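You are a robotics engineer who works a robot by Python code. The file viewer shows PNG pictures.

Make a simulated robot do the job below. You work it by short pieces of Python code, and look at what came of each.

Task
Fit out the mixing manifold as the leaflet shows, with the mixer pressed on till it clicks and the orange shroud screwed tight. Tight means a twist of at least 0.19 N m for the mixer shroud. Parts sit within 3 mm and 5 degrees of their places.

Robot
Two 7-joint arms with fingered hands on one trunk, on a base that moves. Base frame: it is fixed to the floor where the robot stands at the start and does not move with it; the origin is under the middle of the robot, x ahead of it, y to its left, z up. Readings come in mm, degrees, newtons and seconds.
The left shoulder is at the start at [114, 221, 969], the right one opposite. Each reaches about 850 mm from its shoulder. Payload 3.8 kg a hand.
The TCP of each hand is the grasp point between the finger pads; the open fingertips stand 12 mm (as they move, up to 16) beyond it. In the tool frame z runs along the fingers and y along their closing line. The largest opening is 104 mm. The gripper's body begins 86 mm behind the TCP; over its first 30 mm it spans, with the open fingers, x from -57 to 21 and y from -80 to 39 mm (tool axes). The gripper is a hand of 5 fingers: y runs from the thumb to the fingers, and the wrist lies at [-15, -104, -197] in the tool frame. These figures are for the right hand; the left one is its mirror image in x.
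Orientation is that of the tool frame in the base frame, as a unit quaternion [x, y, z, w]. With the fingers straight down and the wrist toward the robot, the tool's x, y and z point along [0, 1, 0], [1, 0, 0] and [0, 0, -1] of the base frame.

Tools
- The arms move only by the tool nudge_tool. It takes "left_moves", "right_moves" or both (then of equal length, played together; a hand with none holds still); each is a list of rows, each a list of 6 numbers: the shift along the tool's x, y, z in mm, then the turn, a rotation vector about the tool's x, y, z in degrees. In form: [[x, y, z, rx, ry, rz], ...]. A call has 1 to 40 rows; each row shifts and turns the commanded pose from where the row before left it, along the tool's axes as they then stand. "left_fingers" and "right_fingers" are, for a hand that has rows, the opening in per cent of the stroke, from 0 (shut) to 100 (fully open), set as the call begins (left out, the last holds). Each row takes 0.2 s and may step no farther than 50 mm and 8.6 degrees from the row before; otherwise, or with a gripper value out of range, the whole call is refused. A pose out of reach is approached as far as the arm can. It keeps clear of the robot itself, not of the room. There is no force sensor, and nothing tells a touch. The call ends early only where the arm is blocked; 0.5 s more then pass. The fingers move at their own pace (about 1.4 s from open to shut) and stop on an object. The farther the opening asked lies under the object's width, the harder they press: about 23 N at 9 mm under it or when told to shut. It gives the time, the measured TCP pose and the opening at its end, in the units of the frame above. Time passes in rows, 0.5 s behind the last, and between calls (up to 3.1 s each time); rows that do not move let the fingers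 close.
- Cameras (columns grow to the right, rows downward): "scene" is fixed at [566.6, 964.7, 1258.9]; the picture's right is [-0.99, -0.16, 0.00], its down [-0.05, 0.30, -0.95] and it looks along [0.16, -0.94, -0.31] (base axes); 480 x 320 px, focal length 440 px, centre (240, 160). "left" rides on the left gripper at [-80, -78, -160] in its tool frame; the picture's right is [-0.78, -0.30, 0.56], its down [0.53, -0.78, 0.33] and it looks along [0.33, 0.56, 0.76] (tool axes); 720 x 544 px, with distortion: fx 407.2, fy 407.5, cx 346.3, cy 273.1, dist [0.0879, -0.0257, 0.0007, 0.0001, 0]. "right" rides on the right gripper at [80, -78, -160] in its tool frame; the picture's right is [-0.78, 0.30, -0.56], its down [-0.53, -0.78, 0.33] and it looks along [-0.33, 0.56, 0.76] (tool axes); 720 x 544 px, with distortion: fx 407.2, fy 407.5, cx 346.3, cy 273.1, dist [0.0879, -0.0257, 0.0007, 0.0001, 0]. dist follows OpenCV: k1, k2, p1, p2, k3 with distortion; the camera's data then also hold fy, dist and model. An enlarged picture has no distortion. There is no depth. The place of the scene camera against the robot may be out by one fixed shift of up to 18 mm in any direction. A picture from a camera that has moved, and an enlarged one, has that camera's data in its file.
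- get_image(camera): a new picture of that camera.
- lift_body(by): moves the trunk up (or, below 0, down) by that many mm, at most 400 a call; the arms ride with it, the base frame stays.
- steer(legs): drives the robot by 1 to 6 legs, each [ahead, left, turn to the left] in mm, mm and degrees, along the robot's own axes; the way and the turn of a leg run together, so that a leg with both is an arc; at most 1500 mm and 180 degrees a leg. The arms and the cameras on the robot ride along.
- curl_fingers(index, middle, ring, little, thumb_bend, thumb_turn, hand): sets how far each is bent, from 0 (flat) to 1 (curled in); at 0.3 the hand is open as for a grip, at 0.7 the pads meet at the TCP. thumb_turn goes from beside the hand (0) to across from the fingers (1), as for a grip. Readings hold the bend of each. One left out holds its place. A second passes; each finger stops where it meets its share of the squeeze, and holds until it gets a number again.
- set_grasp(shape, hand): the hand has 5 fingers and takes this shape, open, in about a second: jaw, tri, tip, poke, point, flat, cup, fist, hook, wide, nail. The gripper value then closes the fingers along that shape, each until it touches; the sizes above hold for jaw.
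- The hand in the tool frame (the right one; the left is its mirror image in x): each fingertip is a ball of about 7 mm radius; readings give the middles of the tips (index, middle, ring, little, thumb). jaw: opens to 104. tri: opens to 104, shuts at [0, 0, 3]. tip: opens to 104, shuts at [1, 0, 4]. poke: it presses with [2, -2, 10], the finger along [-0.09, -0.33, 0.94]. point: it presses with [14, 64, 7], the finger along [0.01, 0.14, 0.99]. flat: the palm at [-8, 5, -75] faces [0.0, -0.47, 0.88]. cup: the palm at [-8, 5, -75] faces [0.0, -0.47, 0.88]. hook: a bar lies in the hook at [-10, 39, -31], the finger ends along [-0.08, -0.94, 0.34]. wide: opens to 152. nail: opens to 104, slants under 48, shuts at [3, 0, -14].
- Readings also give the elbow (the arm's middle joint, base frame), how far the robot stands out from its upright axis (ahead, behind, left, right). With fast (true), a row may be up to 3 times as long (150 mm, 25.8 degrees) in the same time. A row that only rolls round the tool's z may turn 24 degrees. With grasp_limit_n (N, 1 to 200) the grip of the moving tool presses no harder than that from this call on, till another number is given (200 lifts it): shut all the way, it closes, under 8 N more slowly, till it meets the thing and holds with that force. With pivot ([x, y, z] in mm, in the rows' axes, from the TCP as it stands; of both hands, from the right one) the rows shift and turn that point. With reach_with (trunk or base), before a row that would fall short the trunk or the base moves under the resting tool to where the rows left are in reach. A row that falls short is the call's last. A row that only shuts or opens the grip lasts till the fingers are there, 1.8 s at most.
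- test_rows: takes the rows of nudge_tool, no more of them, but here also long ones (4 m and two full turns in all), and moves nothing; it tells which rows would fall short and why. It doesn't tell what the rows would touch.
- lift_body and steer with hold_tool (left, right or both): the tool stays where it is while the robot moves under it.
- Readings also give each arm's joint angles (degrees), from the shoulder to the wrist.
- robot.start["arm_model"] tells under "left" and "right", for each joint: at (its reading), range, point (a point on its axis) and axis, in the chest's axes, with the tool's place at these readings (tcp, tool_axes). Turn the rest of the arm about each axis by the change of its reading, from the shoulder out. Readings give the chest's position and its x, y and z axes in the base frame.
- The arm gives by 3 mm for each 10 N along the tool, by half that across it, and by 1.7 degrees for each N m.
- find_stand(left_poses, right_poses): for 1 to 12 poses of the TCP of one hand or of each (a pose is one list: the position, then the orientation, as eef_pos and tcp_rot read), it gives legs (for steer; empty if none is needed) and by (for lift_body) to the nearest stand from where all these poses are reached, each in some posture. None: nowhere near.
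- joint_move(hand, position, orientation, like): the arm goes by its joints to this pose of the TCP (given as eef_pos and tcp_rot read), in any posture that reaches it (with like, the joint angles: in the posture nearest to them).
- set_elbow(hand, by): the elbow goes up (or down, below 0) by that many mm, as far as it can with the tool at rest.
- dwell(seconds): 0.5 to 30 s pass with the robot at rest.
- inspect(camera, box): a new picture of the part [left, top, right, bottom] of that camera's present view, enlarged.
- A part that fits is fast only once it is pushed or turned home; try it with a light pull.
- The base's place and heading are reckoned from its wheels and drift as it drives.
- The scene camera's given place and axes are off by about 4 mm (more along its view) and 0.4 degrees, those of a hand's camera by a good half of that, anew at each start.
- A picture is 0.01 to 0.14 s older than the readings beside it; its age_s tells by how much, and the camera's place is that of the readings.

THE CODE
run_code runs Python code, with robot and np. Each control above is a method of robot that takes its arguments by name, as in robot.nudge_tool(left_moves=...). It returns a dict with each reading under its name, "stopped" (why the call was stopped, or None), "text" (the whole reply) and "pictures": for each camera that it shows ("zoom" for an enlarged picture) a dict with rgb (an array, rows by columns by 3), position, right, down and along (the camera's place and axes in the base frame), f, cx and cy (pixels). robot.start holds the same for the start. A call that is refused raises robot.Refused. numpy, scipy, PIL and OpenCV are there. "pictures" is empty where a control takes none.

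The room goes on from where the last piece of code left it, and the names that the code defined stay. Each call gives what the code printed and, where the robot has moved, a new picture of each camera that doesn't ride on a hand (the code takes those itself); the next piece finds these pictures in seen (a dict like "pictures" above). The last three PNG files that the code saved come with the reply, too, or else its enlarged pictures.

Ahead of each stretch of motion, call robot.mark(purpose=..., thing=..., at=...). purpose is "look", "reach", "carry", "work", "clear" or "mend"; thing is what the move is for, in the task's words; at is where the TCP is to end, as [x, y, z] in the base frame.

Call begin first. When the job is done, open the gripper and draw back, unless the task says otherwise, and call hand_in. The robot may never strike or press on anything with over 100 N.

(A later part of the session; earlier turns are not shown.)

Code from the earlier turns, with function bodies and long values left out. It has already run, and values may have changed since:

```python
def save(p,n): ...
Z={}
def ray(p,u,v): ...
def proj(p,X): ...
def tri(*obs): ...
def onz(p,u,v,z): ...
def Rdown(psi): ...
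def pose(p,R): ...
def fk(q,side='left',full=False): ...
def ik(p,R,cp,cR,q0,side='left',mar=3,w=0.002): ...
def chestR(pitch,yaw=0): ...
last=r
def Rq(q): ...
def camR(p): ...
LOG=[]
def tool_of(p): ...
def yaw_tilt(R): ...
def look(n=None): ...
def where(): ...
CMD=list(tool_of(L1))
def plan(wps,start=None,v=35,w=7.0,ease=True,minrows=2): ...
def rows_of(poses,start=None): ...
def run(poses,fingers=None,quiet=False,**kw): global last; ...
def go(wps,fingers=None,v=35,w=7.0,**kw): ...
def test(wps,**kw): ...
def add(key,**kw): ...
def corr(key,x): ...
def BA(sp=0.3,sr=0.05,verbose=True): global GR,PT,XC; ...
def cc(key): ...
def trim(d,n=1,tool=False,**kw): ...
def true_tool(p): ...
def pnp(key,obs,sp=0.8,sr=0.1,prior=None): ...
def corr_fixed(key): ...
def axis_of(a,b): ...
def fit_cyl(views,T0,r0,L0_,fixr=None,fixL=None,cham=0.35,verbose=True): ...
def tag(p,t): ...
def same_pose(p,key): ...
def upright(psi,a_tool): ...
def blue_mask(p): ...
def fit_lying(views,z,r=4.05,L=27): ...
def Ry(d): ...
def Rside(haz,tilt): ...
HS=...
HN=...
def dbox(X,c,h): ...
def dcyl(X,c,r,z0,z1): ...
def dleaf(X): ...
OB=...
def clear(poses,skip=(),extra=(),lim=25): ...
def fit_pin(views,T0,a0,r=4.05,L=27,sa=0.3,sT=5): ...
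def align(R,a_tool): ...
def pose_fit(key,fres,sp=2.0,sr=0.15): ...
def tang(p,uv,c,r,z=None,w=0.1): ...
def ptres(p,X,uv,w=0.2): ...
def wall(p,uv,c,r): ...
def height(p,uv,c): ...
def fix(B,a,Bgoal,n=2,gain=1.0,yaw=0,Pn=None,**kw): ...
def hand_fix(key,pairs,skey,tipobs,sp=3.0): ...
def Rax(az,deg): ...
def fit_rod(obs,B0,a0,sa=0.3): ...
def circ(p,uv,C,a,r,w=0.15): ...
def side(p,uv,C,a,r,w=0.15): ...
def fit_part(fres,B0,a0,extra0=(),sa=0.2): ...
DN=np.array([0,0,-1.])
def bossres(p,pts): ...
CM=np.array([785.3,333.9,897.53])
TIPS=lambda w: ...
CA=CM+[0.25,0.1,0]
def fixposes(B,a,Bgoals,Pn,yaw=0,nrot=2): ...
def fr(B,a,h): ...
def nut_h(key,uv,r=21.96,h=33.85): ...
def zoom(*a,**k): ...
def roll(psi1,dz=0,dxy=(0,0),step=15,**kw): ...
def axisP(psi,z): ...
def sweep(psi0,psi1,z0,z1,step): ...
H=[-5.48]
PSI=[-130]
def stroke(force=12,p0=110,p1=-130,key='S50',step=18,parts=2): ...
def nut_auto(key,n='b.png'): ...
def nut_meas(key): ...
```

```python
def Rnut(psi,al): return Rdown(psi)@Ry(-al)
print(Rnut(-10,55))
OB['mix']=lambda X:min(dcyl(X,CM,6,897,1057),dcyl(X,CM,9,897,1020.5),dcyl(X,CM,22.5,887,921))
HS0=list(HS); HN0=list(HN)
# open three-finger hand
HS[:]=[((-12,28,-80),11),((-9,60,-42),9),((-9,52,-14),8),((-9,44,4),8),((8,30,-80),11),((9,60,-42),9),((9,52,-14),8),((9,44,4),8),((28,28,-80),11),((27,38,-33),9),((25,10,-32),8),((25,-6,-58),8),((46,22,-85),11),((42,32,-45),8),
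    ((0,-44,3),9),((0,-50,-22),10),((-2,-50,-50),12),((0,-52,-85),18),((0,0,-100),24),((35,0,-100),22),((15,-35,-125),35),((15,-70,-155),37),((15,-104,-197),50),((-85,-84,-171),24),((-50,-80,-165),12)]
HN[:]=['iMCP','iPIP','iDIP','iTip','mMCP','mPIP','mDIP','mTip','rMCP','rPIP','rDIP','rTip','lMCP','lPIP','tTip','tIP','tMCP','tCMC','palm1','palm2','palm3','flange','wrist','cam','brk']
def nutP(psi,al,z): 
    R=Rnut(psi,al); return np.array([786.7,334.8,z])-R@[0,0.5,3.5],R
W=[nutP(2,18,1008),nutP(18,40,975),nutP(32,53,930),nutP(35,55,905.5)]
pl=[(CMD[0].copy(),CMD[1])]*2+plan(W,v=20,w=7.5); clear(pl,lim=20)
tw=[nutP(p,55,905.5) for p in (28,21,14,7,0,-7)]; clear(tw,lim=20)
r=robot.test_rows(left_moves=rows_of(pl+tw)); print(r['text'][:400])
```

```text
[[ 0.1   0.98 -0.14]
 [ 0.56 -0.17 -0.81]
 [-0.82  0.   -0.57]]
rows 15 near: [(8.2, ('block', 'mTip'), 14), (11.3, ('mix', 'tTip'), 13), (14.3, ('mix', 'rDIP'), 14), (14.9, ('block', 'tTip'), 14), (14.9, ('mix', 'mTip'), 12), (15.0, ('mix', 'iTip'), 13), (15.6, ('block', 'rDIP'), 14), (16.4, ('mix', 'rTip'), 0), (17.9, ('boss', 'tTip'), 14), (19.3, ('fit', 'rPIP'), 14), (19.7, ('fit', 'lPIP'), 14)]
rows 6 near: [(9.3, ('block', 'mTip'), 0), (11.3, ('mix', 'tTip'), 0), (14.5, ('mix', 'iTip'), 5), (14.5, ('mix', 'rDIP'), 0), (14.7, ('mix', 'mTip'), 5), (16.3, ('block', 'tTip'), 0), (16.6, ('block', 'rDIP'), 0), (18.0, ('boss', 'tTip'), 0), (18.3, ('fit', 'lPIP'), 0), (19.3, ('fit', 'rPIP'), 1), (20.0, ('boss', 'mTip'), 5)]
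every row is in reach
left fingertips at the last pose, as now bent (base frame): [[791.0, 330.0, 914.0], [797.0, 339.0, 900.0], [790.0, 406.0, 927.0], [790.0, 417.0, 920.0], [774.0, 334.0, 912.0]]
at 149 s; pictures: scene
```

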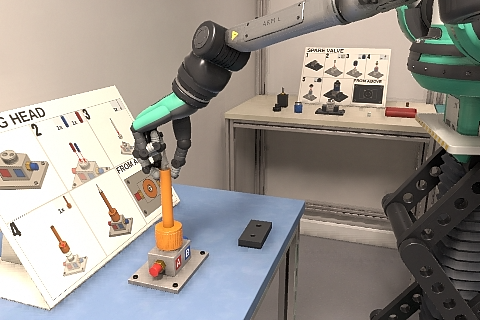

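```python
zoom('scene',[152,220,188,246],'c.png',2,'Srib0')
robot.mark(purpose='reach',thing='orange shroud, its knurled nut',at=[float(x) for x in pl[-1][0]])
run(pl,fingers=70,grasp_limit_n=200)
zoom('left',[230,190,520,520],'a.png',1.5,'L55')
zoom('scene',[110,170,240,290],'b.png',2,'S55')
```

```text
t 153.9 rows 15 stopped None | cmd [784.65 336.86 907.51] (np.float64(35.0), array([ 26.92, -38.45])) | cam [781.81 332.99 910.8 ] (np.float64(35.23), array([ 27.25, -38.48])) | read [780.9, 335.0, 908.9] w 72.3
   q [31.0, 71.5, -63.8, 101.2, -23.9, -16.9, 164.9] elbow [341.1, 539.4, 1173.4] chest [235.1, 49.2, 1272.6] tips [[-8.3, 43.9, 4.2], [9.2, 43.2, 4.0], [25.5, -6.9, -56.2], [36.5, -7.6, -62.0], [-0.5, -44.5, 2.8]]
at 154 s; pictures: scene, c.png, a.png, b.png
```

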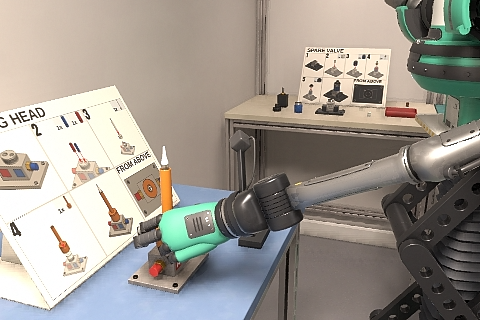

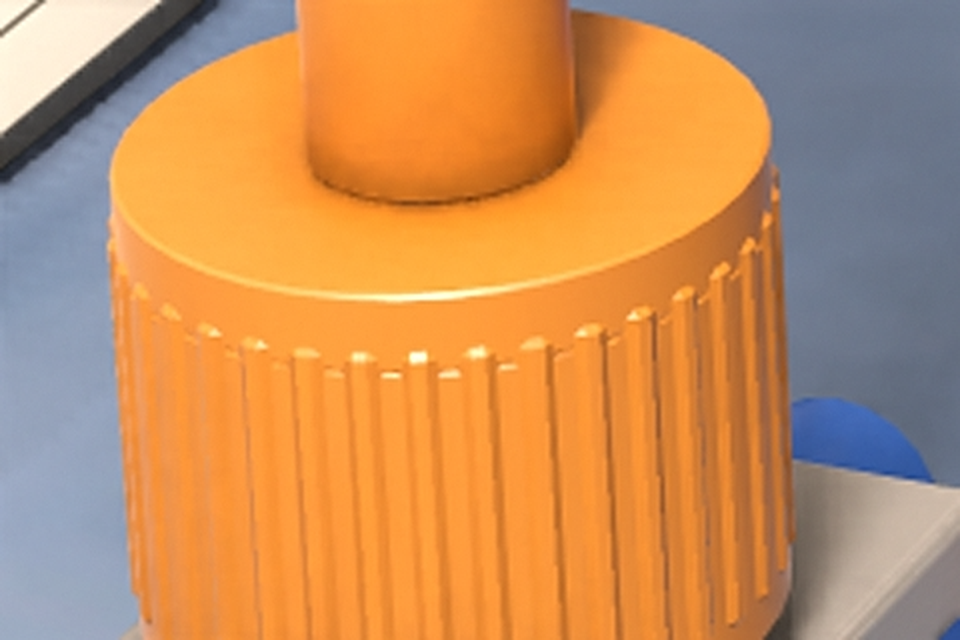

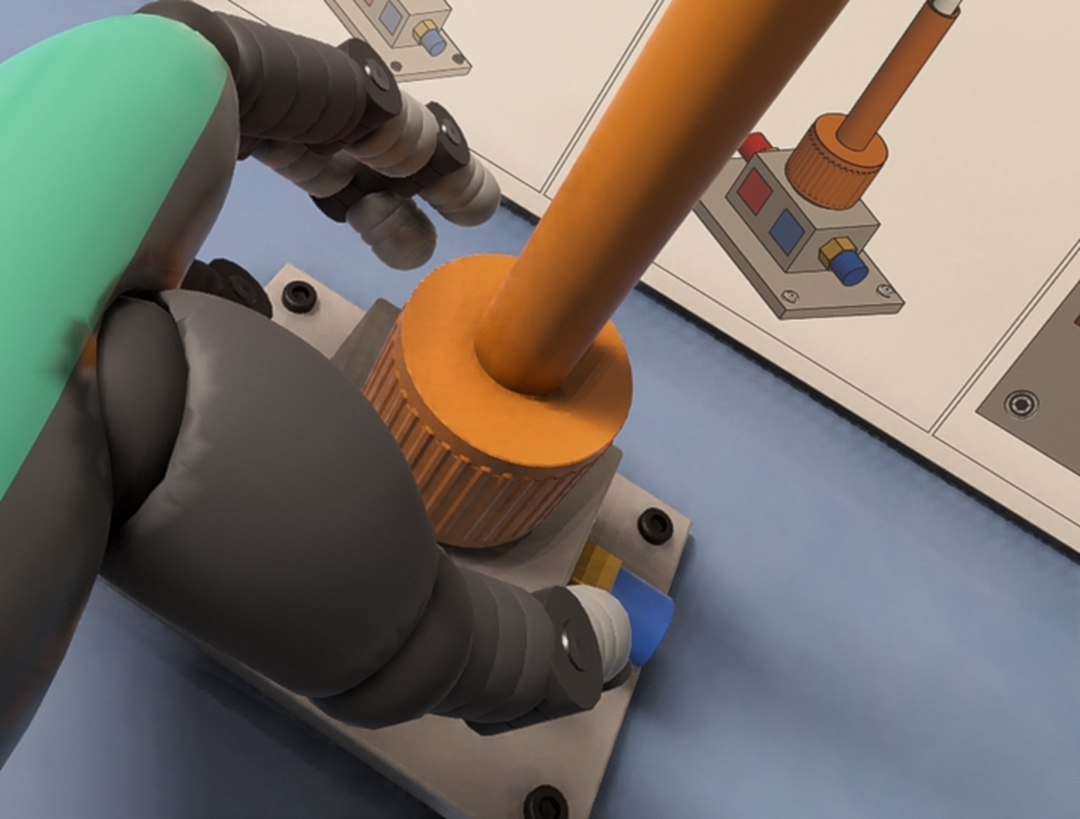

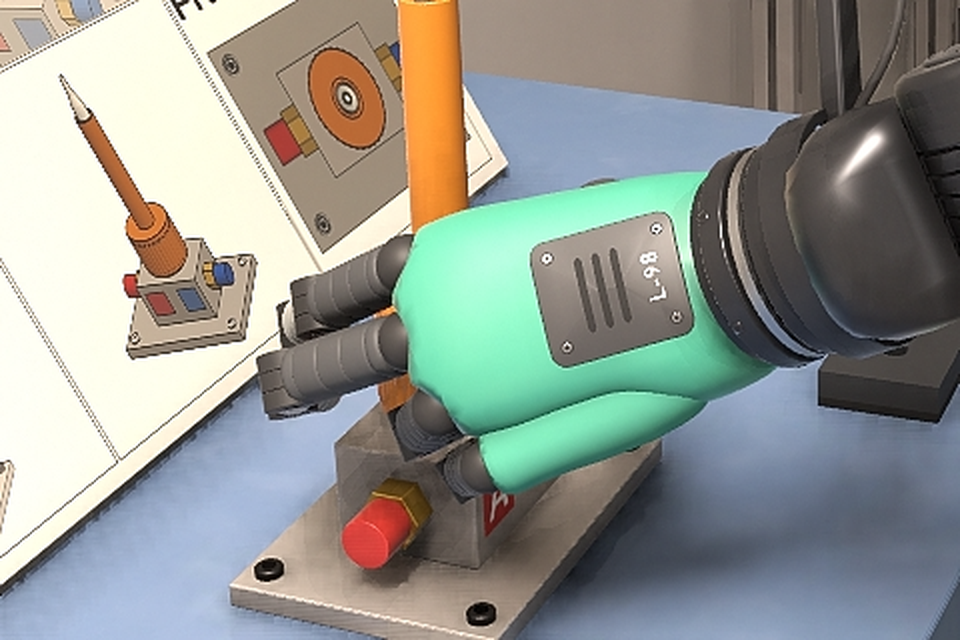

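```python
NT=CA+[0,0,33.85-10.45]
p55=pose_fit('L55',lambda p:sum([circ(p,uv,NT,DN,21.96,.2) for uv in [(490,254),(430,275),(399,335),(430,415),(540,467),(605,447),(633,385),(620,338)]],[])+ptres(p,PT['plBL'],(288,263),.4)+ptres(p,PT['plBR'],(691,520),.4),sp=2.5)
Pn,Rn=true_tool(p55); tipc=Pn+Rn@[0,0,3.5]; print(Pn,'tips centre - axis',tipc-CA,'in tool',Rn.T@(np.r_[CA[:2],tipc[2]]-Pn))
zoom('left',[290,280,450,420],'a.png',1.5,'L55b')
```

```text
pose L55 [ 0.5   1.14 -1.47 -0.02  0.18 -0.09] res [ 0.6 -1.7  0.8  1.7 -0.6 -0.1  1.1  0.3 -0.2  0.6  0.7  1.3]
[782.22 334.15 909.41] tips centre - axis [-1.68 -2.2   9.88] in tool [0.47 2.64 2.81]
at 154 s; pictures: a.png
```

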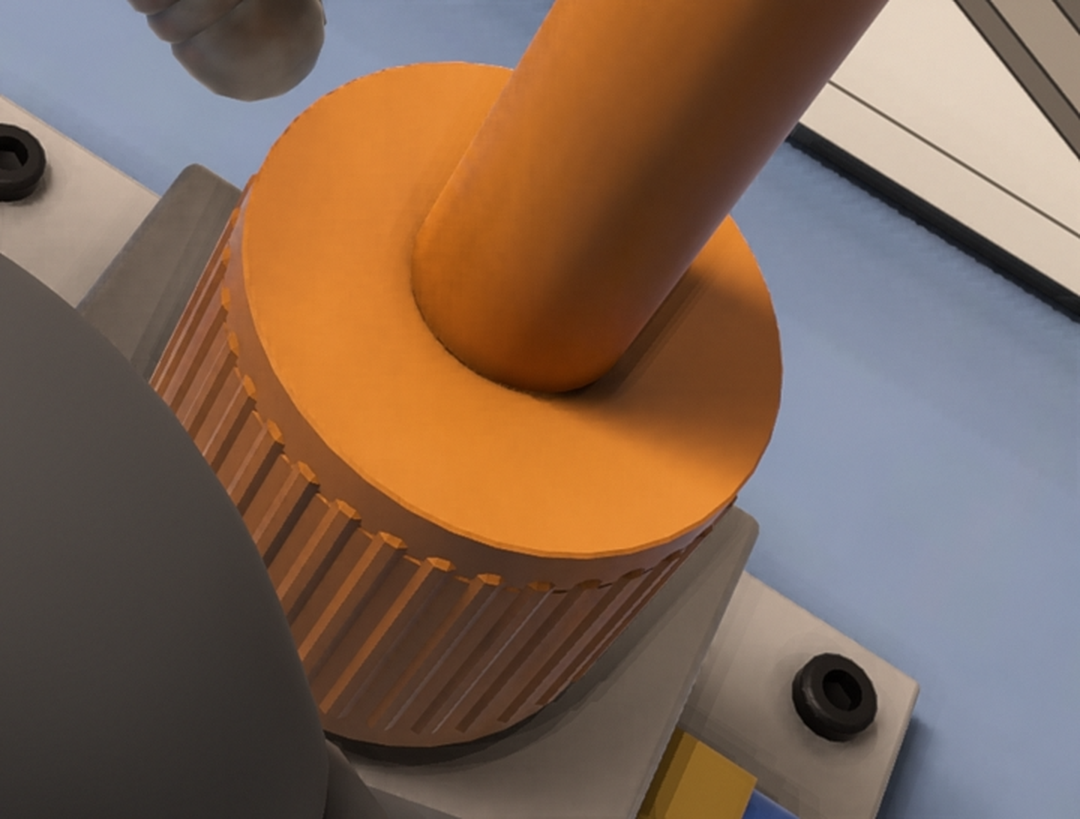

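```python
robot.mark(purpose='work',thing='orange shroud screwed tight',at=[787,337,906])
AX=CMD[0]+CMD[1]@np.array([0,0.5,3.5])+[1.4,1.8,-1.5]
def nutQ(psi): R=Rnut(psi,55); return AX-R@[0,0.5,3.5],R
run([nutQ(35)],fingers=55)
trim([0,0,0],fingers=0,grasp_limit_n=14)
zoom('left',[290,280,450,420],'a.png',1.5,'L56b')
run([nutQ(p) for p in (33,30,27)])
zoom('left',[290,280,450,420],'b.png',1.5,'L57b')
zoom('left',[230,190,520,520],'c.png',1.5,'L57')
```

```text
t 154.6 rows 1 stopped None | cmd [786.05 338.66 906.01] (np.float64(35.0), array([ 26.92, -38.45])) | cam [782.96 334.5  908.7 ] (np.float64(35.23), array([ 27.22, -38.5 ])) | read [783.1, 337.6, 908.5] w 60.8
   q [28.5, 70.7, -60.8, 100.4, -22.6, -16.2, 162.5] elbow [339.0, 535.2, 1166.6] chest [235.8, 50.2, 1272.7] tips [[-8.0, 37.6, 3.3], [8.5, 36.7, 4.1], [25.5, -6.9, -56.2], [36.5, -7.6, -62.0], [-0.9, -36.6, 3.4]]
t 156.1 rows 1 stopped None | cmd [786.05 338.66 906.01] (np.float64(35.0), array([ 26.92, -38.45])) | cam [783.37 334.45 908.7 ] (np.float64(35.23), array([ 27.22, -38.49])) | read [783.6, 337.5, 908.5] w 37.4
   q [28.6, 70.7, -60.9, 100.4, -22.5, -16.2, 162.5] elbow [339.0, 535.2, 1166.6] chest [236.1, 50.2, 1272.6] tips [[-7.9, 25.2, 4.2], [8.6, 24.5, 4.0], [24.7, -7.1, -57.5], [36.0, -8.1, -63.8], [0.1, -28.2, 3.0]]
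t 157.1 rows 3 stopped None | cmd [786.35 338.93 906.01] (np.float64(27.0), array([ 21.31, -41.82])) | cam [785.25 336.58 907.24] (np.float64(27.47), array([ 21.89, -41.68])) | read [784.9, 338.4, 908.2] w 35.0
   q [28.1, 69.9, -58.3, 95.3, -25.9, -4.5, 161.8] elbow [342.7, 534.3, 1167.9] chest [236.3, 49.7, 1272.6] tips [[-7.7, 23.2, 3.7], [9.0, 23.3, 3.0], [25.3, -5.7, -65.9], [35.4, -6.6, -69.4], [-3.5, -28.0, 2.1]]
at 157 s; pictures: scene, a.png, b.png, c.png
```

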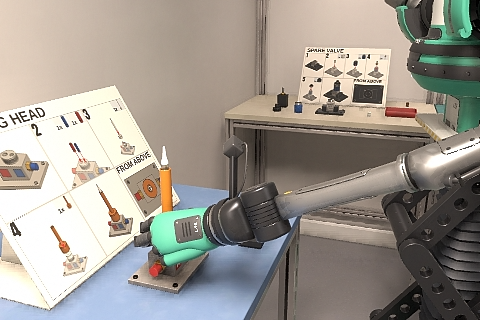

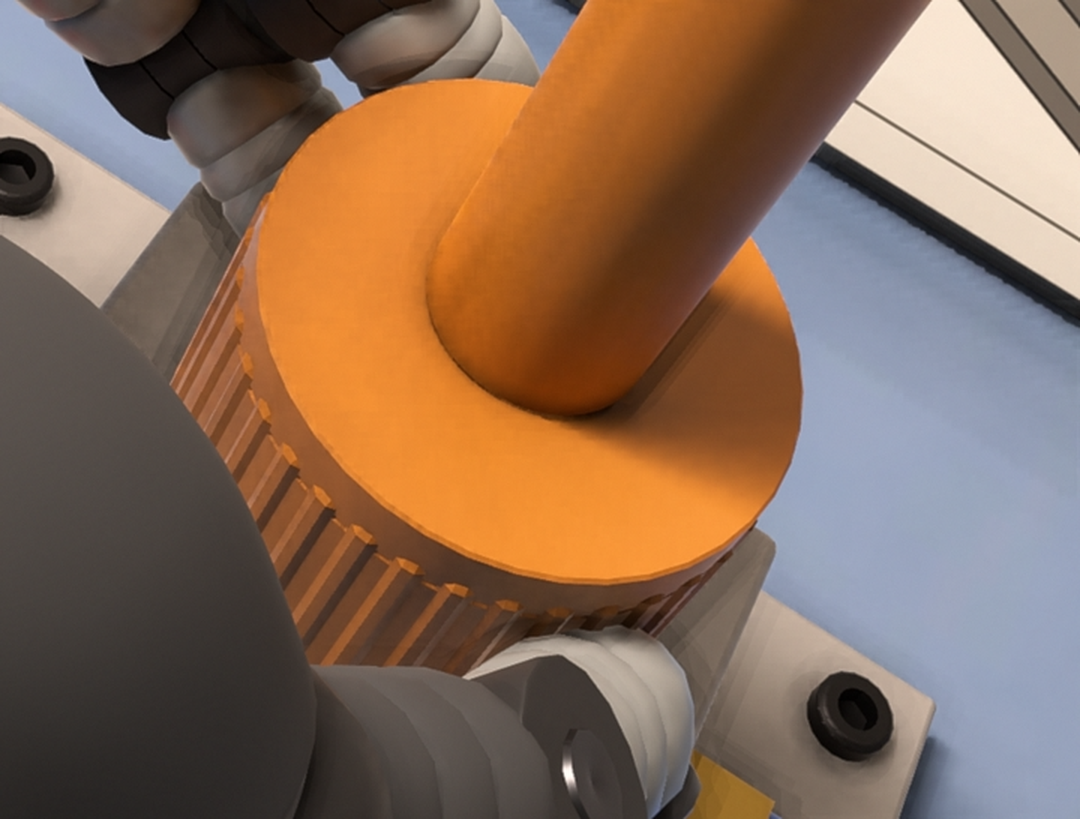

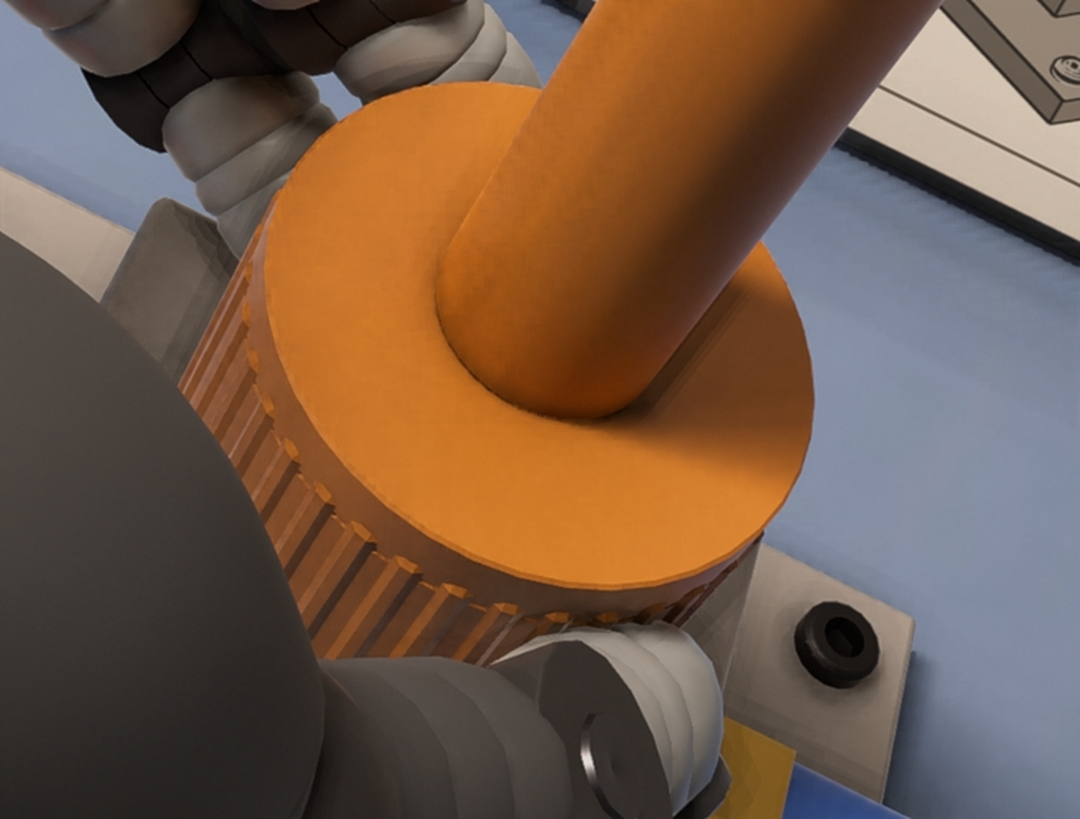

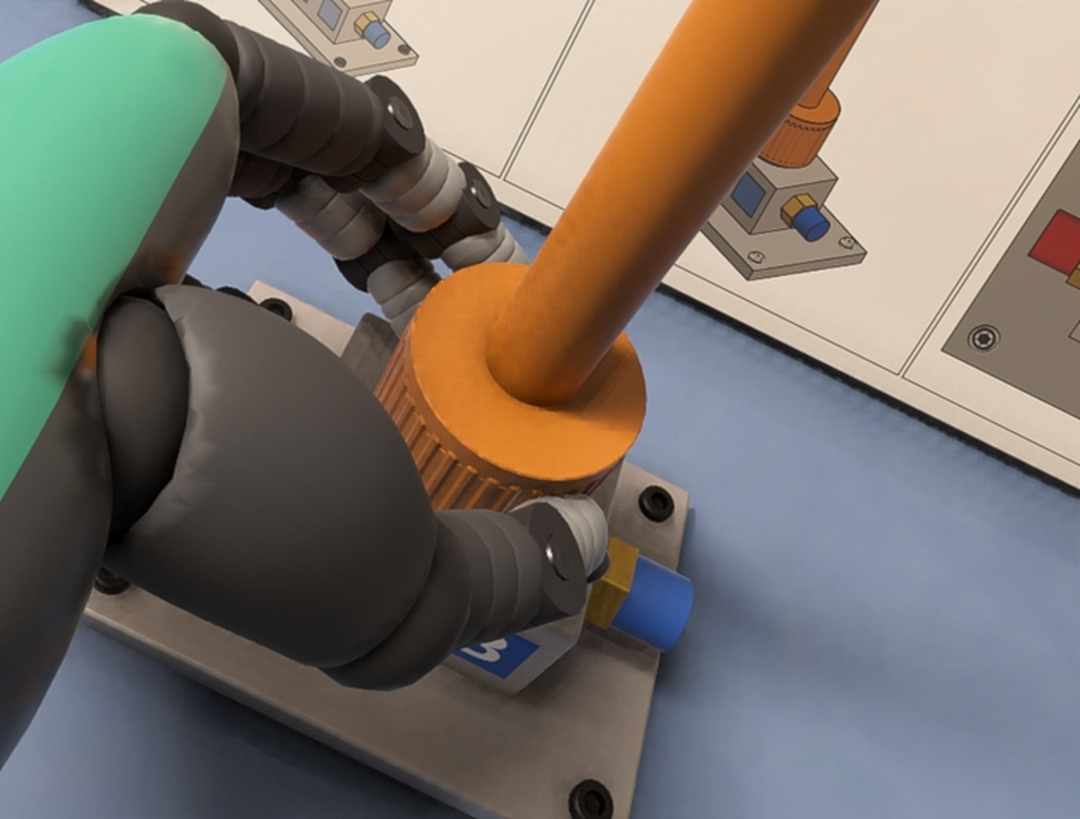

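```python
print(CMD)
print(list(Z.keys())[-20:])
zoom('left',[230,200,530,480],'a.png',3,'L58a')
zoom('scene',[120,170,220,270],'b.png',6,'S58a')
```

```text
[array([786.35, 338.93, 906.01]), array([[-0.26,  0.89,  0.37],
       [ 0.51,  0.45, -0.73],
       [-0.82,  0.  , -0.57]])]
['L50', 'S51a', 'S51', 'L51', 'S52a', 'S52', 'L52', 'S53a', 'S53', 'L53', 'S54a', 'S54', 'L54', 'Srib0', 'L55', 'S55', 'L55b', 'L56b', 'L57b', 'L57']
at 157 s; pictures: none, as the robot has not moved
```

```python
import os
p=look('c.png')
from PIL import Image
print([ (f,os.path.getmtime(f)) for f in ('a.png','b.png','c.png') if os.path.exists(f)])
for k in ('L56b','L57b','L58a'): print(k, Z[k]['rgb'].shape)
```

```text
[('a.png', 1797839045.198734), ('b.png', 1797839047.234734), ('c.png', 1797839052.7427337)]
L56b (546, 720, 3)
L57b (546, 720, 3)
L58a (546, 720, 3)
at 157 s; pictures: c.png
```

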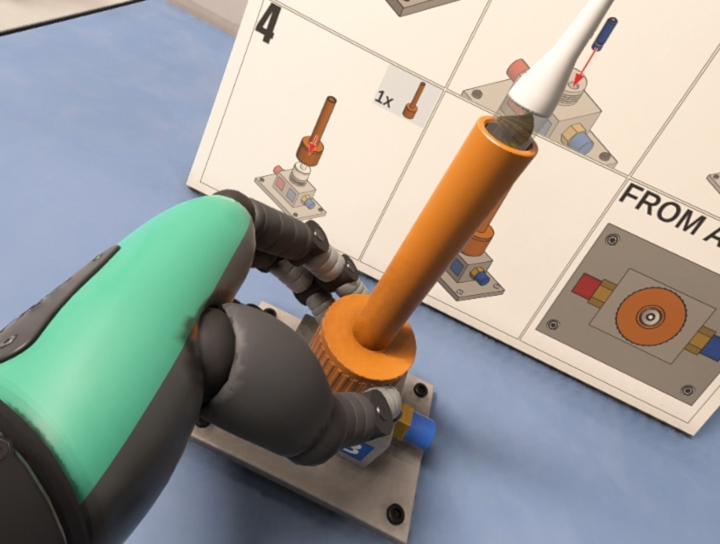

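```python
a=np.asarray(Z['L56b']['rgb']).astype(np.uint8); b=np.asarray(Z['L57b']['rgb']).astype(np.uint8)
Image.fromarray(np.hstack([a,b])).save('a.png')
zoom('scene',[152,220,188,246],'b.png',1,'Srib1')
a=np.asarray(Z['Srib0']['rgb']).astype(np.uint8); b=np.asarray(Z['Srib1']['rgb']).astype(np.uint8)
print(a.shape,b.shape)
Image.fromarray(np.hstack([a,b])).resize((a.shape[1]*3,int(a.shape[0]*1.5)),Image.LANCZOS).save('b.png')
zoom('scene',[110,130,250,290],'c.png',2,'S58')
```

```text
(320, 480, 3) (320, 480, 3)
at 157 s; pictures: a.png, b.png, c.png
```

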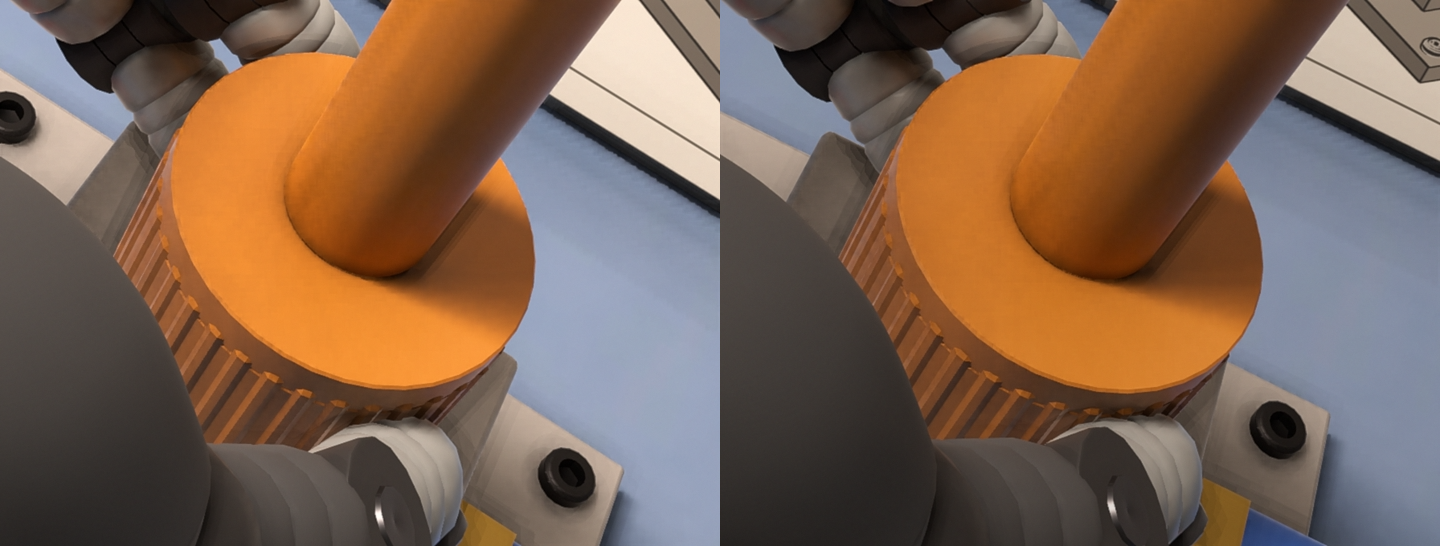

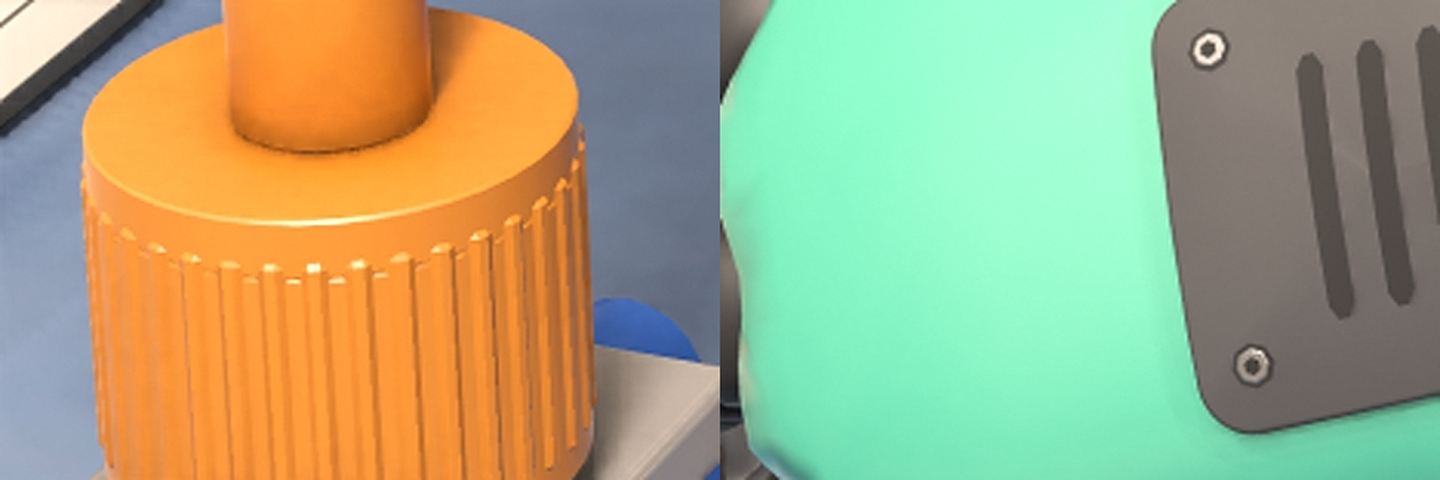

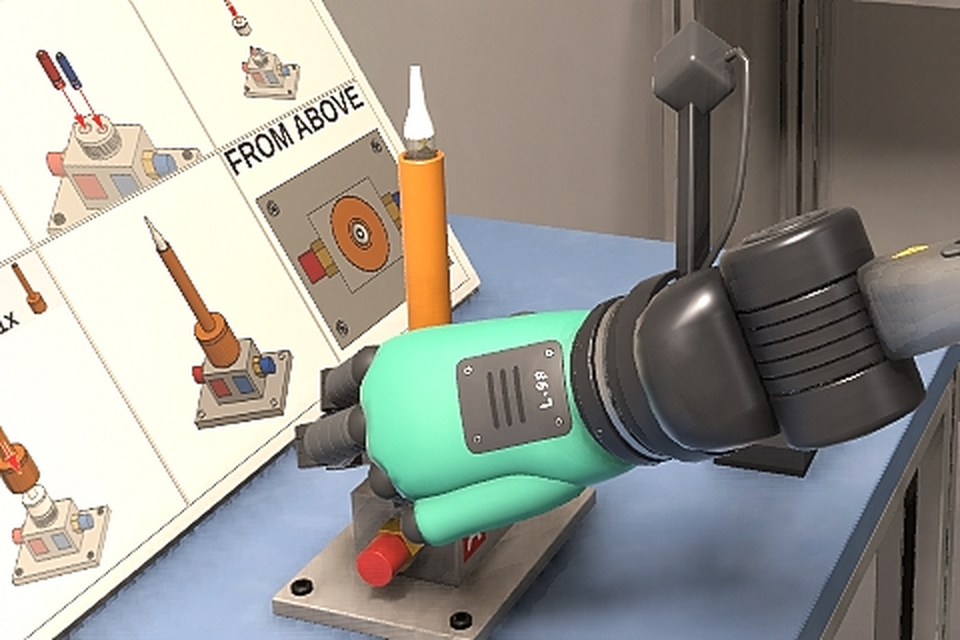

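```python
robot.mark(purpose='work',thing='orange shroud',at=[float(v) for v in nutQ(23)[0]])
r=run([nutQ(23)])
zoom('left',[290,280,450,420],'x.png',1,'L59b')
a=np.asarray(Z['L57b']['rgb']).astype(np.uint8); b=np.asarray(Z['L59b']['rgb']).astype(np.uint8)
Image.fromarray(np.hstack([a,b])).save('a.png')
for k in ('L56b','L57b','L59b'): print(k,{kk:(np.round(v,4) if not isinstance(v,str) else v) for kk,v in Z[k].items() if kk!='rgb'})
```

```text
t 157.8 rows 1 stopped None | cmd [786.52 339.04 906.01] (np.float64(23.0), array([ 18.34, -43.2 ])) | cam [783.89 335.37 907.41] (np.float64(23.61), array([ 18.92, -42.88])) | read [784.5, 336.1, 907.4] w 35.0
   q [29.5, 69.3, -58.5, 92.6, -26.4, 1.2, 160.6] elbow [342.2, 535.1, 1166.4] chest [235.8, 50.3, 1272.8] tips [[-8.1, 22.9, 3.5], [9.0, 23.3, 3.0], [24.3, -4.2, -66.4], [37.4, -4.6, -70.7], [-2.6, -29.1, 3.0]]
L56b {'position': array([ 671.4,  361. , 1066.1]), 'right': array([ 0.28, -0.91,  0.32]), 'down': array([-0.65, -0.42, -0.63]), 'along': array([ 0.71, -0.04, -0.71]), 'f': np.float64(1609.2), 'cx': np.float64(267.2), 'cy': np.float64(-27.2), 'age_s': np.float64(0.041), 'scale': np.float64(1.5)}
L57b {'position': array([ 677.3,  377.4, 1064.4]), 'right': array([ 0.15, -0.94,  0.32]), 'down': array([-0.7 , -0.33, -0.63]), 'along': array([ 0.7 , -0.13, -0.7 ]), 'f': np.float64(1609.2), 'cx': np.float64(267.2), 'cy': np.float64(-27.2), 'age_s': np.float64(0.021), 'scale': np.float64(1.5)}
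L59b {'position': array([ 679.5,  382.5, 1065.2]), 'right': array([ 0.09, -0.95,  0.31]), 'down': array([-0.72, -0.28, -0.63]), 'along': array([ 0.69, -0.17, -0.71]), 'f': np.float64(1609.2), 'cx': np.float64(267.2), 'cy': np.float64(-27.2), 'age_s': np.float64(0.035), 'scale': np.int64(1)}
at 158 s; pictures: scene, x.png, a.png
```

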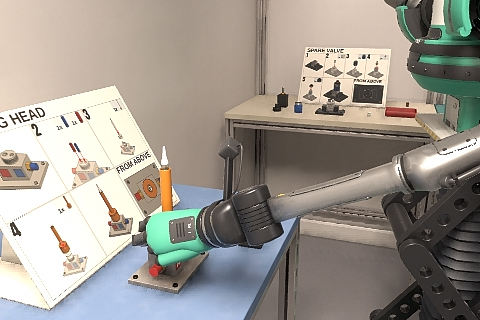

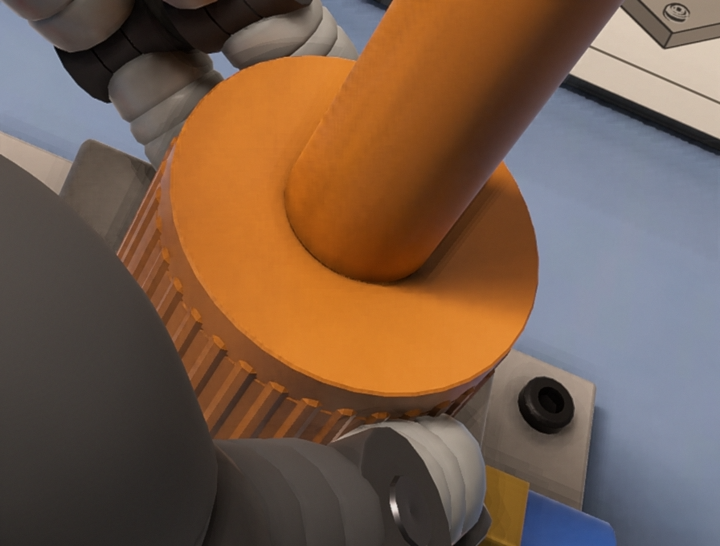

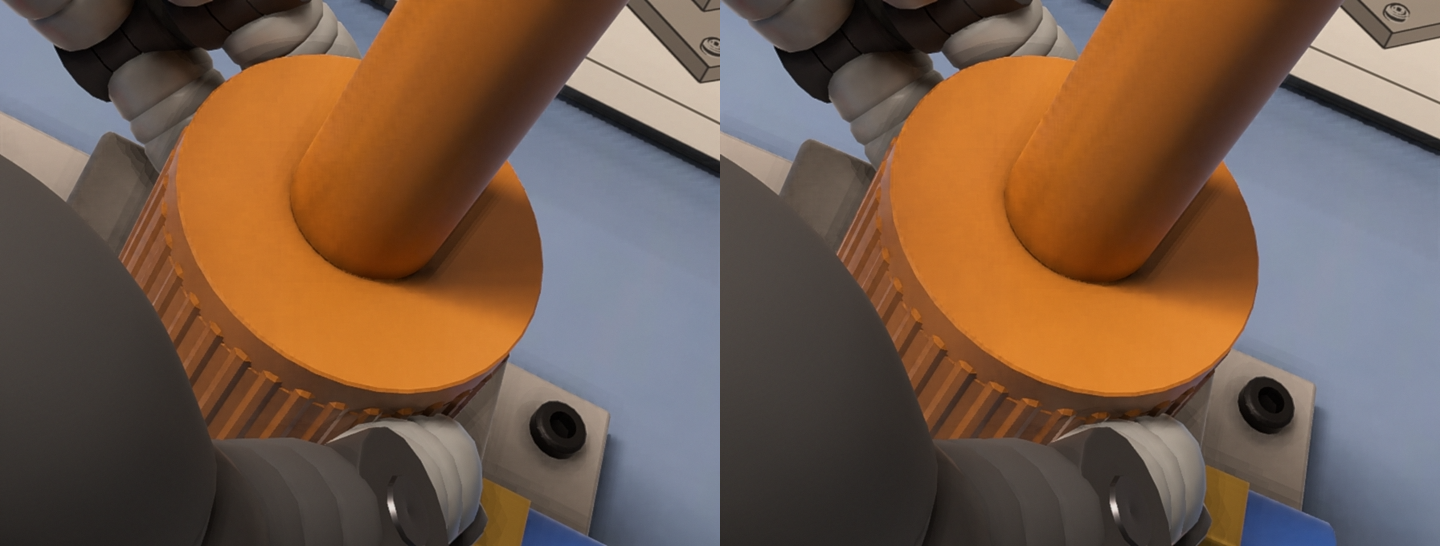

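```python
import cv2
from scipy.optimize import least_squares
from scipy.ndimage import map_coordinates, gaussian_filter
def prj(p,X):
    d=np.asarray(X)-p['position']; z=d@p['along']
    return np.stack([p['cx']+p['f']*(d@p['right'])/z, p['cy']+p['f']*(d@p['down'])/z],-1)
def nutfit(key,Rn=21.0,ztop=921.0):
    p=Z[key]; im=np.asarray(p['rgb']).astype(float)
    hsv=cv2.cvtColor(im.astype(np.uint8),cv2.COLOR_RGB2HSV)
    return p,im
def topcircle(key,pts,Rn=21.2):
    p=Z[key]; th=np.radians(np.arange(0,360,0.25))
    def f(c):
        uv=prj(p,np.stack([c[0]+Rn*np.cos(th),c[1]+Rn*np.sin(th),c[2]+0*th],1))
        return [np.min(np.linalg.norm(uv-q,axis=1)) for q in pts]
    s=least_squares(f,[785,334,920]); return s.x,np.round(s.fun,1)
# edge points of the top face: outline of the orange mask, away from the ribs and the tube
def toppts(key):
    im=np.asarray(Z[key]['rgb']).astype(float); g=gaussian_filter(im,(1,1,0))
    og=(g[...,0]-g[...,2])/(g.sum(2)+1)
    c=np.array([355,225.]); out=[]
    for a in list(range(-5,45,5))+list(range(205,262,5)):
        d=np.array([np.cos(np.radians(a)),np.sin(np.radians(a))]); t=np.arange(130,230,0.25)
        P=c+t[:,None]*d; v=map_coordinates(og,[P[:,1],P[:,0]],order=1); i=np.argmin(np.gradient(v)); out.append(P[i])
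    for a in list(range(80,175,8)):
        d=np.array([np.cos(np.radians(a)),np.sin(np.radians(a))]); t=np.arange(130,200,0.25)
        P=c+t[:,None]*d; v=map_coordinates(g[...,0],[P[:,1],P[:,0]],order=1); gr=np.gradient(v)
        i=np.argmax(gr<0.6*gr.min()); i=i+np.argmin(gr[i:i+12]); out.append(P[i])
    return np.array(out)
def unwrap(key):
    pts=toppts(key); c,res=topcircle(key,pts); good=np.abs(res)<4
    c,res=topcircle(key,pts[good])
    p=Z[key]; th=np.arange(90,230,0.125); zz=np.arange(2,-16,-0.1)
    T,ZZ=np.meshgrid(np.radians(th),zz)
    uv=prj(p,np.stack([c[0]+21.8*np.cos(T),c[1]+21.8*np.sin(T),c[2]+ZZ],-1))
    U=cv2.remap(np.asarray(p['rgb']).astype(np.uint8),uv[...,0].astype(np.float32),uv[...,1].astype(np.float32),cv2.INTER_CUBIC)
    print(key,c,good.sum(),len(good),np.abs(res).max())
    return U
Us=[unwrap(k) for k in ('L56b','L57b','L59b')]
Image.fromarray(np.vstack(Us)).save('a.png')
```

```text
L56b [781.52 335.2  929.07] 29 34 3.3
L57b [782.55 337.09 928.7 ] 27 34 2.3
L59b [780.71 336.56 929.06] 29 34 3.2
at 158 s; pictures: a.png
```

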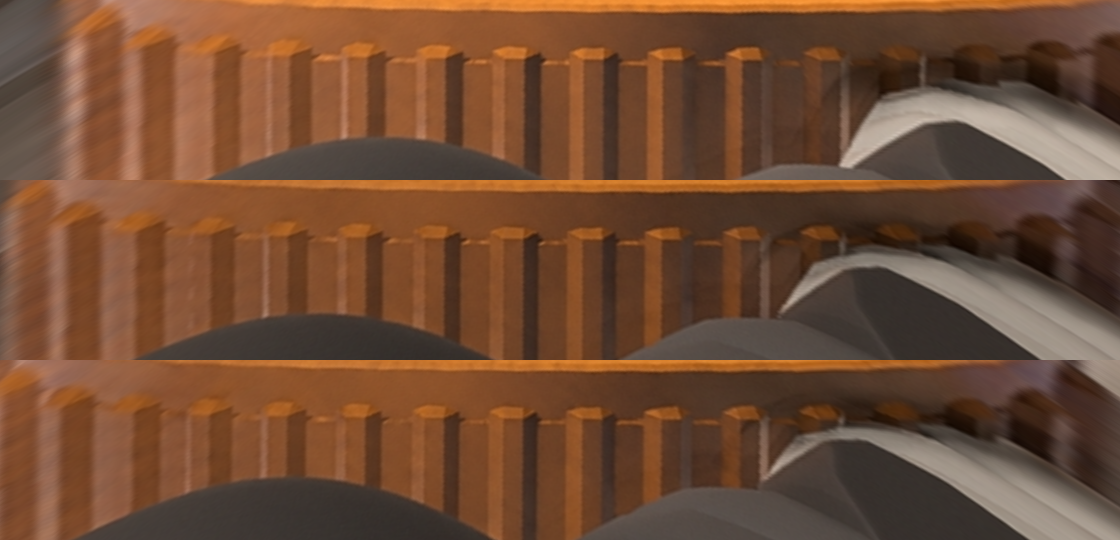

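```python
from scipy.spatial.transform import Rotation as Rot
np.set_printoptions(precision=2,suppress=True,linewidth=160)
for t,P,R,cp,cR,ep,eq in LOG[-22:]:
    Rr=Rot.from_quat(eq).as_matrix()
    pp={'position':cp,'right':cR[:,0],'down':cR[:,1],'along':cR[:,2]}
    try: P_,R_=tool_of(pp)
    except Exception as e: P_,R_=P,R
    print(round(t,1),P,'read-cmd',ep-P,'rot',np.degrees(Rot.from_matrix(Rr@R.T).as_rotvec()),'| cam-cmd',P_-P,'rot',np.degrees(Rot.from_matrix(R_@R.T).as_rotvec()))
print(last['text'])
```

```text
105.9 [ 786.4   335.6  1017.45] read-cmd [-0.2  -0.7   2.35] rot [ 0.04 -0.23  0.04] | cam-cmd [ 0.7  -3.94  0.89] rot [-0.02 -0.19  0.26]
107.4 [ 786.4   335.6  1017.45] read-cmd [ 0.1  -0.6   1.95] rot [-0.09 -0.13 -0.19] | cam-cmd [ 1.08 -3.43  0.05] rot [-0.   -0.22  0.01]
110.9 [ 785.8   333.9  1015.85] read-cmd [-2.2   2.7   3.65] rot [-0.01 -0.36  0.23] | cam-cmd [0.12 2.78 1.11] rot [ 0.1  -0.21  0.26]
115.5 [ 786.4   335.6  1016.24] read-cmd [-0.3  -0.2   1.96] rot [-0.07 -0.25  0.28] | cam-cmd [ 1.64 -3.66  2.37] rot [-0.14 -0.28  0.26]
116.8 [ 786.4   335.6  1016.24] read-cmd [-0.2  -0.1   1.46] rot [-0.21 -0.15 -0.08] | cam-cmd [ 1.92 -3.36  1.29] rot [-0.14 -0.15  0.08]
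120.2 [ 785.8   333.9  1014.64] read-cmd [-1.7   0.7   3.16] rot [-0.26 -0.39  0.23] | cam-cmd [0.79 4.15 1.31] rot [-0.15 -0.23  0.18]
124.8 [ 786.4   335.6  1014.85] read-cmd [-2.4   0.6   3.85] rot [0.   0.   0.28] | cam-cmd [-0.38 -0.68  2.11] rot [-0.01 -0.24  0.42]
126.5 [ 786.4   335.6  1014.85] read-cmd [-1.6  -0.1   2.05] rot [-0.11 -0.02  0.04] | cam-cmd [-0.25 -3.08  0.88] rot [-0.14 -0.09  0.1 ]
128.7 [ 786.54  334.92 1014.1 ] read-cmd [-1.84 -0.32  1.7 ] rot [ 0.29 -0.35 -0.14] | cam-cmd [-2.2  -1.09  1.74] rot [ 0.16 -0.42 -0.13]
130.8 [ 785.8   333.9  1013.35] read-cmd [-2.6   0.7   2.95] rot [-0.12 -0.32  0.01] | cam-cmd [-0.08  2.37  2.75] rot [-0.2  -0.48 -0.02]
135.4 [ 786.4   335.6  1014.04] read-cmd [-1.5  -1.1   2.76] rot [-0.05 -0.36  0.28] | cam-cmd [ 1.37 -4.2   2.59] rot [-0.08 -0.4   0.42]
136.7 [ 786.4   335.6  1014.04] read-cmd [-0.8  -1.    2.16] rot [-0.17 -0.38  0.28] | cam-cmd [ 0.64 -2.38  0.74] rot [-0.16 -0.28  0.3 ]
138.7 [ 786.54  334.92 1013.29] read-cmd [-2.34 -1.92  1.71] rot [ 0.13 -0.34  0.02] | cam-cmd [-2.71 -0.72  2.33] rot [ 0.1  -0.39  0.16]
140.8 [ 785.8   333.9  1012.54] read-cmd [-1.6   2.2   3.16] rot [-0.33 -0.24  0.23] | cam-cmd [1.76 2.27 1.99] rot [-0.3  -0.27  0.25]
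145.4 [ 786.4   335.6  1012.77] read-cmd [-0.3   0.8   2.23] rot [-0.32 -0.17  0.51] | cam-cmd [ 1.95 -3.05  1.39] rot [-0.28 -0.18  0.7 ]
146.9 [ 786.4   335.6  1012.77] read-cmd [0.1  0.8  1.93] rot [-0.23 -0.04  0.28] | cam-cmd [ 2.35 -2.96  1.17] rot [-0.31 -0.13  0.49]
149.0 [ 786.54  334.92 1012.02] read-cmd [-2.74 -4.52  1.98] rot [ 0.06 -0.25 -0.14] | cam-cmd [-2.32 -4.7   2.23] rot [ 0.07 -0.17 -0.11]
153.9 [784.65 336.86 907.51] read-cmd [-3.75 -1.86  1.39] rot [-0.26 -0.25 -0.01] | cam-cmd [-2.83 -3.87  3.29] rot [-0.25 -0.3   0.23]
154.6 [786.05 338.66 906.01] read-cmd [-2.95 -1.06  2.49] rot [-0.17 -0.41 -0.03] | cam-cmd [-3.09 -4.16  2.69] rot [-0.28 -0.24  0.23]
156.1 [786.05 338.66 906.01] read-cmd [-2.45 -1.16  2.49] rot [ 0.04 -0.35  0.18] | cam-cmd [-2.67 -4.21  2.7 ] rot [-0.26 -0.25  0.23]
157.1 [786.35 338.93 906.01] read-cmd [-1.45 -0.53  2.19] rot [-0.02 -0.52  0.38] | cam-cmd [-1.11 -2.35  1.24] rot [-0.07 -0.42  0.47]
157.8 [786.52 339.04 906.01] read-cmd [-2.02 -2.94  1.39] rot [-0.03 -0.14  0.43] | cam-cmd [-2.63 -3.68  1.4 ] rot [ 0.21 -0.21  0.61]
t: 157.8
left_eef_pos: [784.5, 336.1, 907.4]
left_tcp_rot: [0.487, 0.741, -0.253, 0.387]
left_width: 35.0
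left_shape: tri
left_bend: [0.58, 0.58, 1.0, 1.0, 0.55, 0.99]
left_fingertips: [[-8.1, 22.9, 3.5], [9.0, 23.3, 3.0], [24.3, -4.2, -66.4], [37.4, -4.6, -70.7], [-2.6, -29.1, 3.0]]
left_joint angles: [29.5, 69.3, -58.5, 92.6, -26.4, 1.2, 160.6]
left_elbow: [342.2, 535.1, 1166.4]
right_eef_pos: [762.5, -60.4, 1439.0]
right_tcp_rot: [0.705, 0.709, -0.001, -0.001]
right_width: 103.6
right_shape: jaw
right_bend: [0.3, 0.3, 0.3, 0.3, 0.3, 0.97]
right_fingertips: [[5.6, 57.9, 2.8], [-10.9, 58.6, 4.2], [-28.4, 59.3, 0.2], [-43.0, 56.5, -17.9], [-0.2, -59.1, 1.9]]
right_joint angles: [125.0, 26.7, -72.7, 72.0, -98.3, 103.7, -136.2]
right_elbow: [501.9, -275.2, 1430.2]
left joints allow a turn about the tool's z of: [90.0, 0.0]
trunk travel left (down, up): [-344.0, 113.0]
robot x, y, heading: [252.4, 52.1, 0.3]
stands out: [583.0, 385.0, 553.0, 404.0]
chest position: [235.8, 50.3, 1272.8]
chest axes: [[0.9994, 0.0043, -0.0355], [-0.0043, 1.0, 0.0004], [0.0355, -0.0002, 0.9994]]
at 158 s; pictures: none, as the robot has not moved
```

```python
robot.mark(purpose='work',thing='orange shroud',at=[float(v) for v in nutQ(16)[0]])
r=run([nutQ(23),nutQ(23),nutQ(21),nutQ(18.5),nutQ(16)],fingers=0,grasp_limit_n=20)
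zoom('left',[290,280,450,420],'x.png',1,'L60b')
t,P,R,cp,cR,ep,eq=LOG[-1]
Rr=Rot.from_quat(eq).as_matrix(); P_,R_=tool_of({'position':cp,'right':cR[:,0],'down':cR[:,1],'along':cR[:,2]})
print('read-cmd',ep-P,'rot',np.degrees(Rot.from_matrix(Rr@R.T).as_rotvec()),'| cam-cmd',P_-P,'rot',np.degrees(Rot.from_matrix(R_@R.T).as_rotvec()))
Us=[unwrap(k) for k in ('L56b','L57b','L59b','L60b')]
Image.fromarray(np.vstack(Us)).save('a.png')
```

```text
t 159.2 rows 5 stopped None | cmd [786.83 339.22 906.01] (np.float64(16.0), array([ 12.94, -45.12])) | cam [783.22 338.53 908.49] (np.float64(17.01), array([ 13.85, -44.78])) | read [784.7, 339.1, 908.3] w 32.7
   q [33.7, 68.8, -61.4, 87.8, -21.7, 10.7, 153.9] elbow [352.5, 534.1, 1168.6] chest [233.8, 50.4, 1271.9] tips [[-7.1, 24.2, 3.4], [9.0, 23.3, 3.0], [24.4, -4.1, -64.7], [37.4, -4.6, -70.7], [0.3, -27.6, 2.8]]
read-cmd [-2.13 -0.12  2.29] rot [ 0.28 -0.19  0.99] | cam-cmd [-3.61 -0.69  2.48] rot [ 0.17 -0.22  1.01]
L56b [781.52 335.2  929.07] 29 34 3.3
L57b [782.55 337.09 928.7 ] 27 34 2.3
L59b [780.71 336.56 929.06] 29 34 3.2
L60b [781.37 338.13 930.25] 26 34 4.6
at 159 s; pictures: scene, x.png, a.png
```

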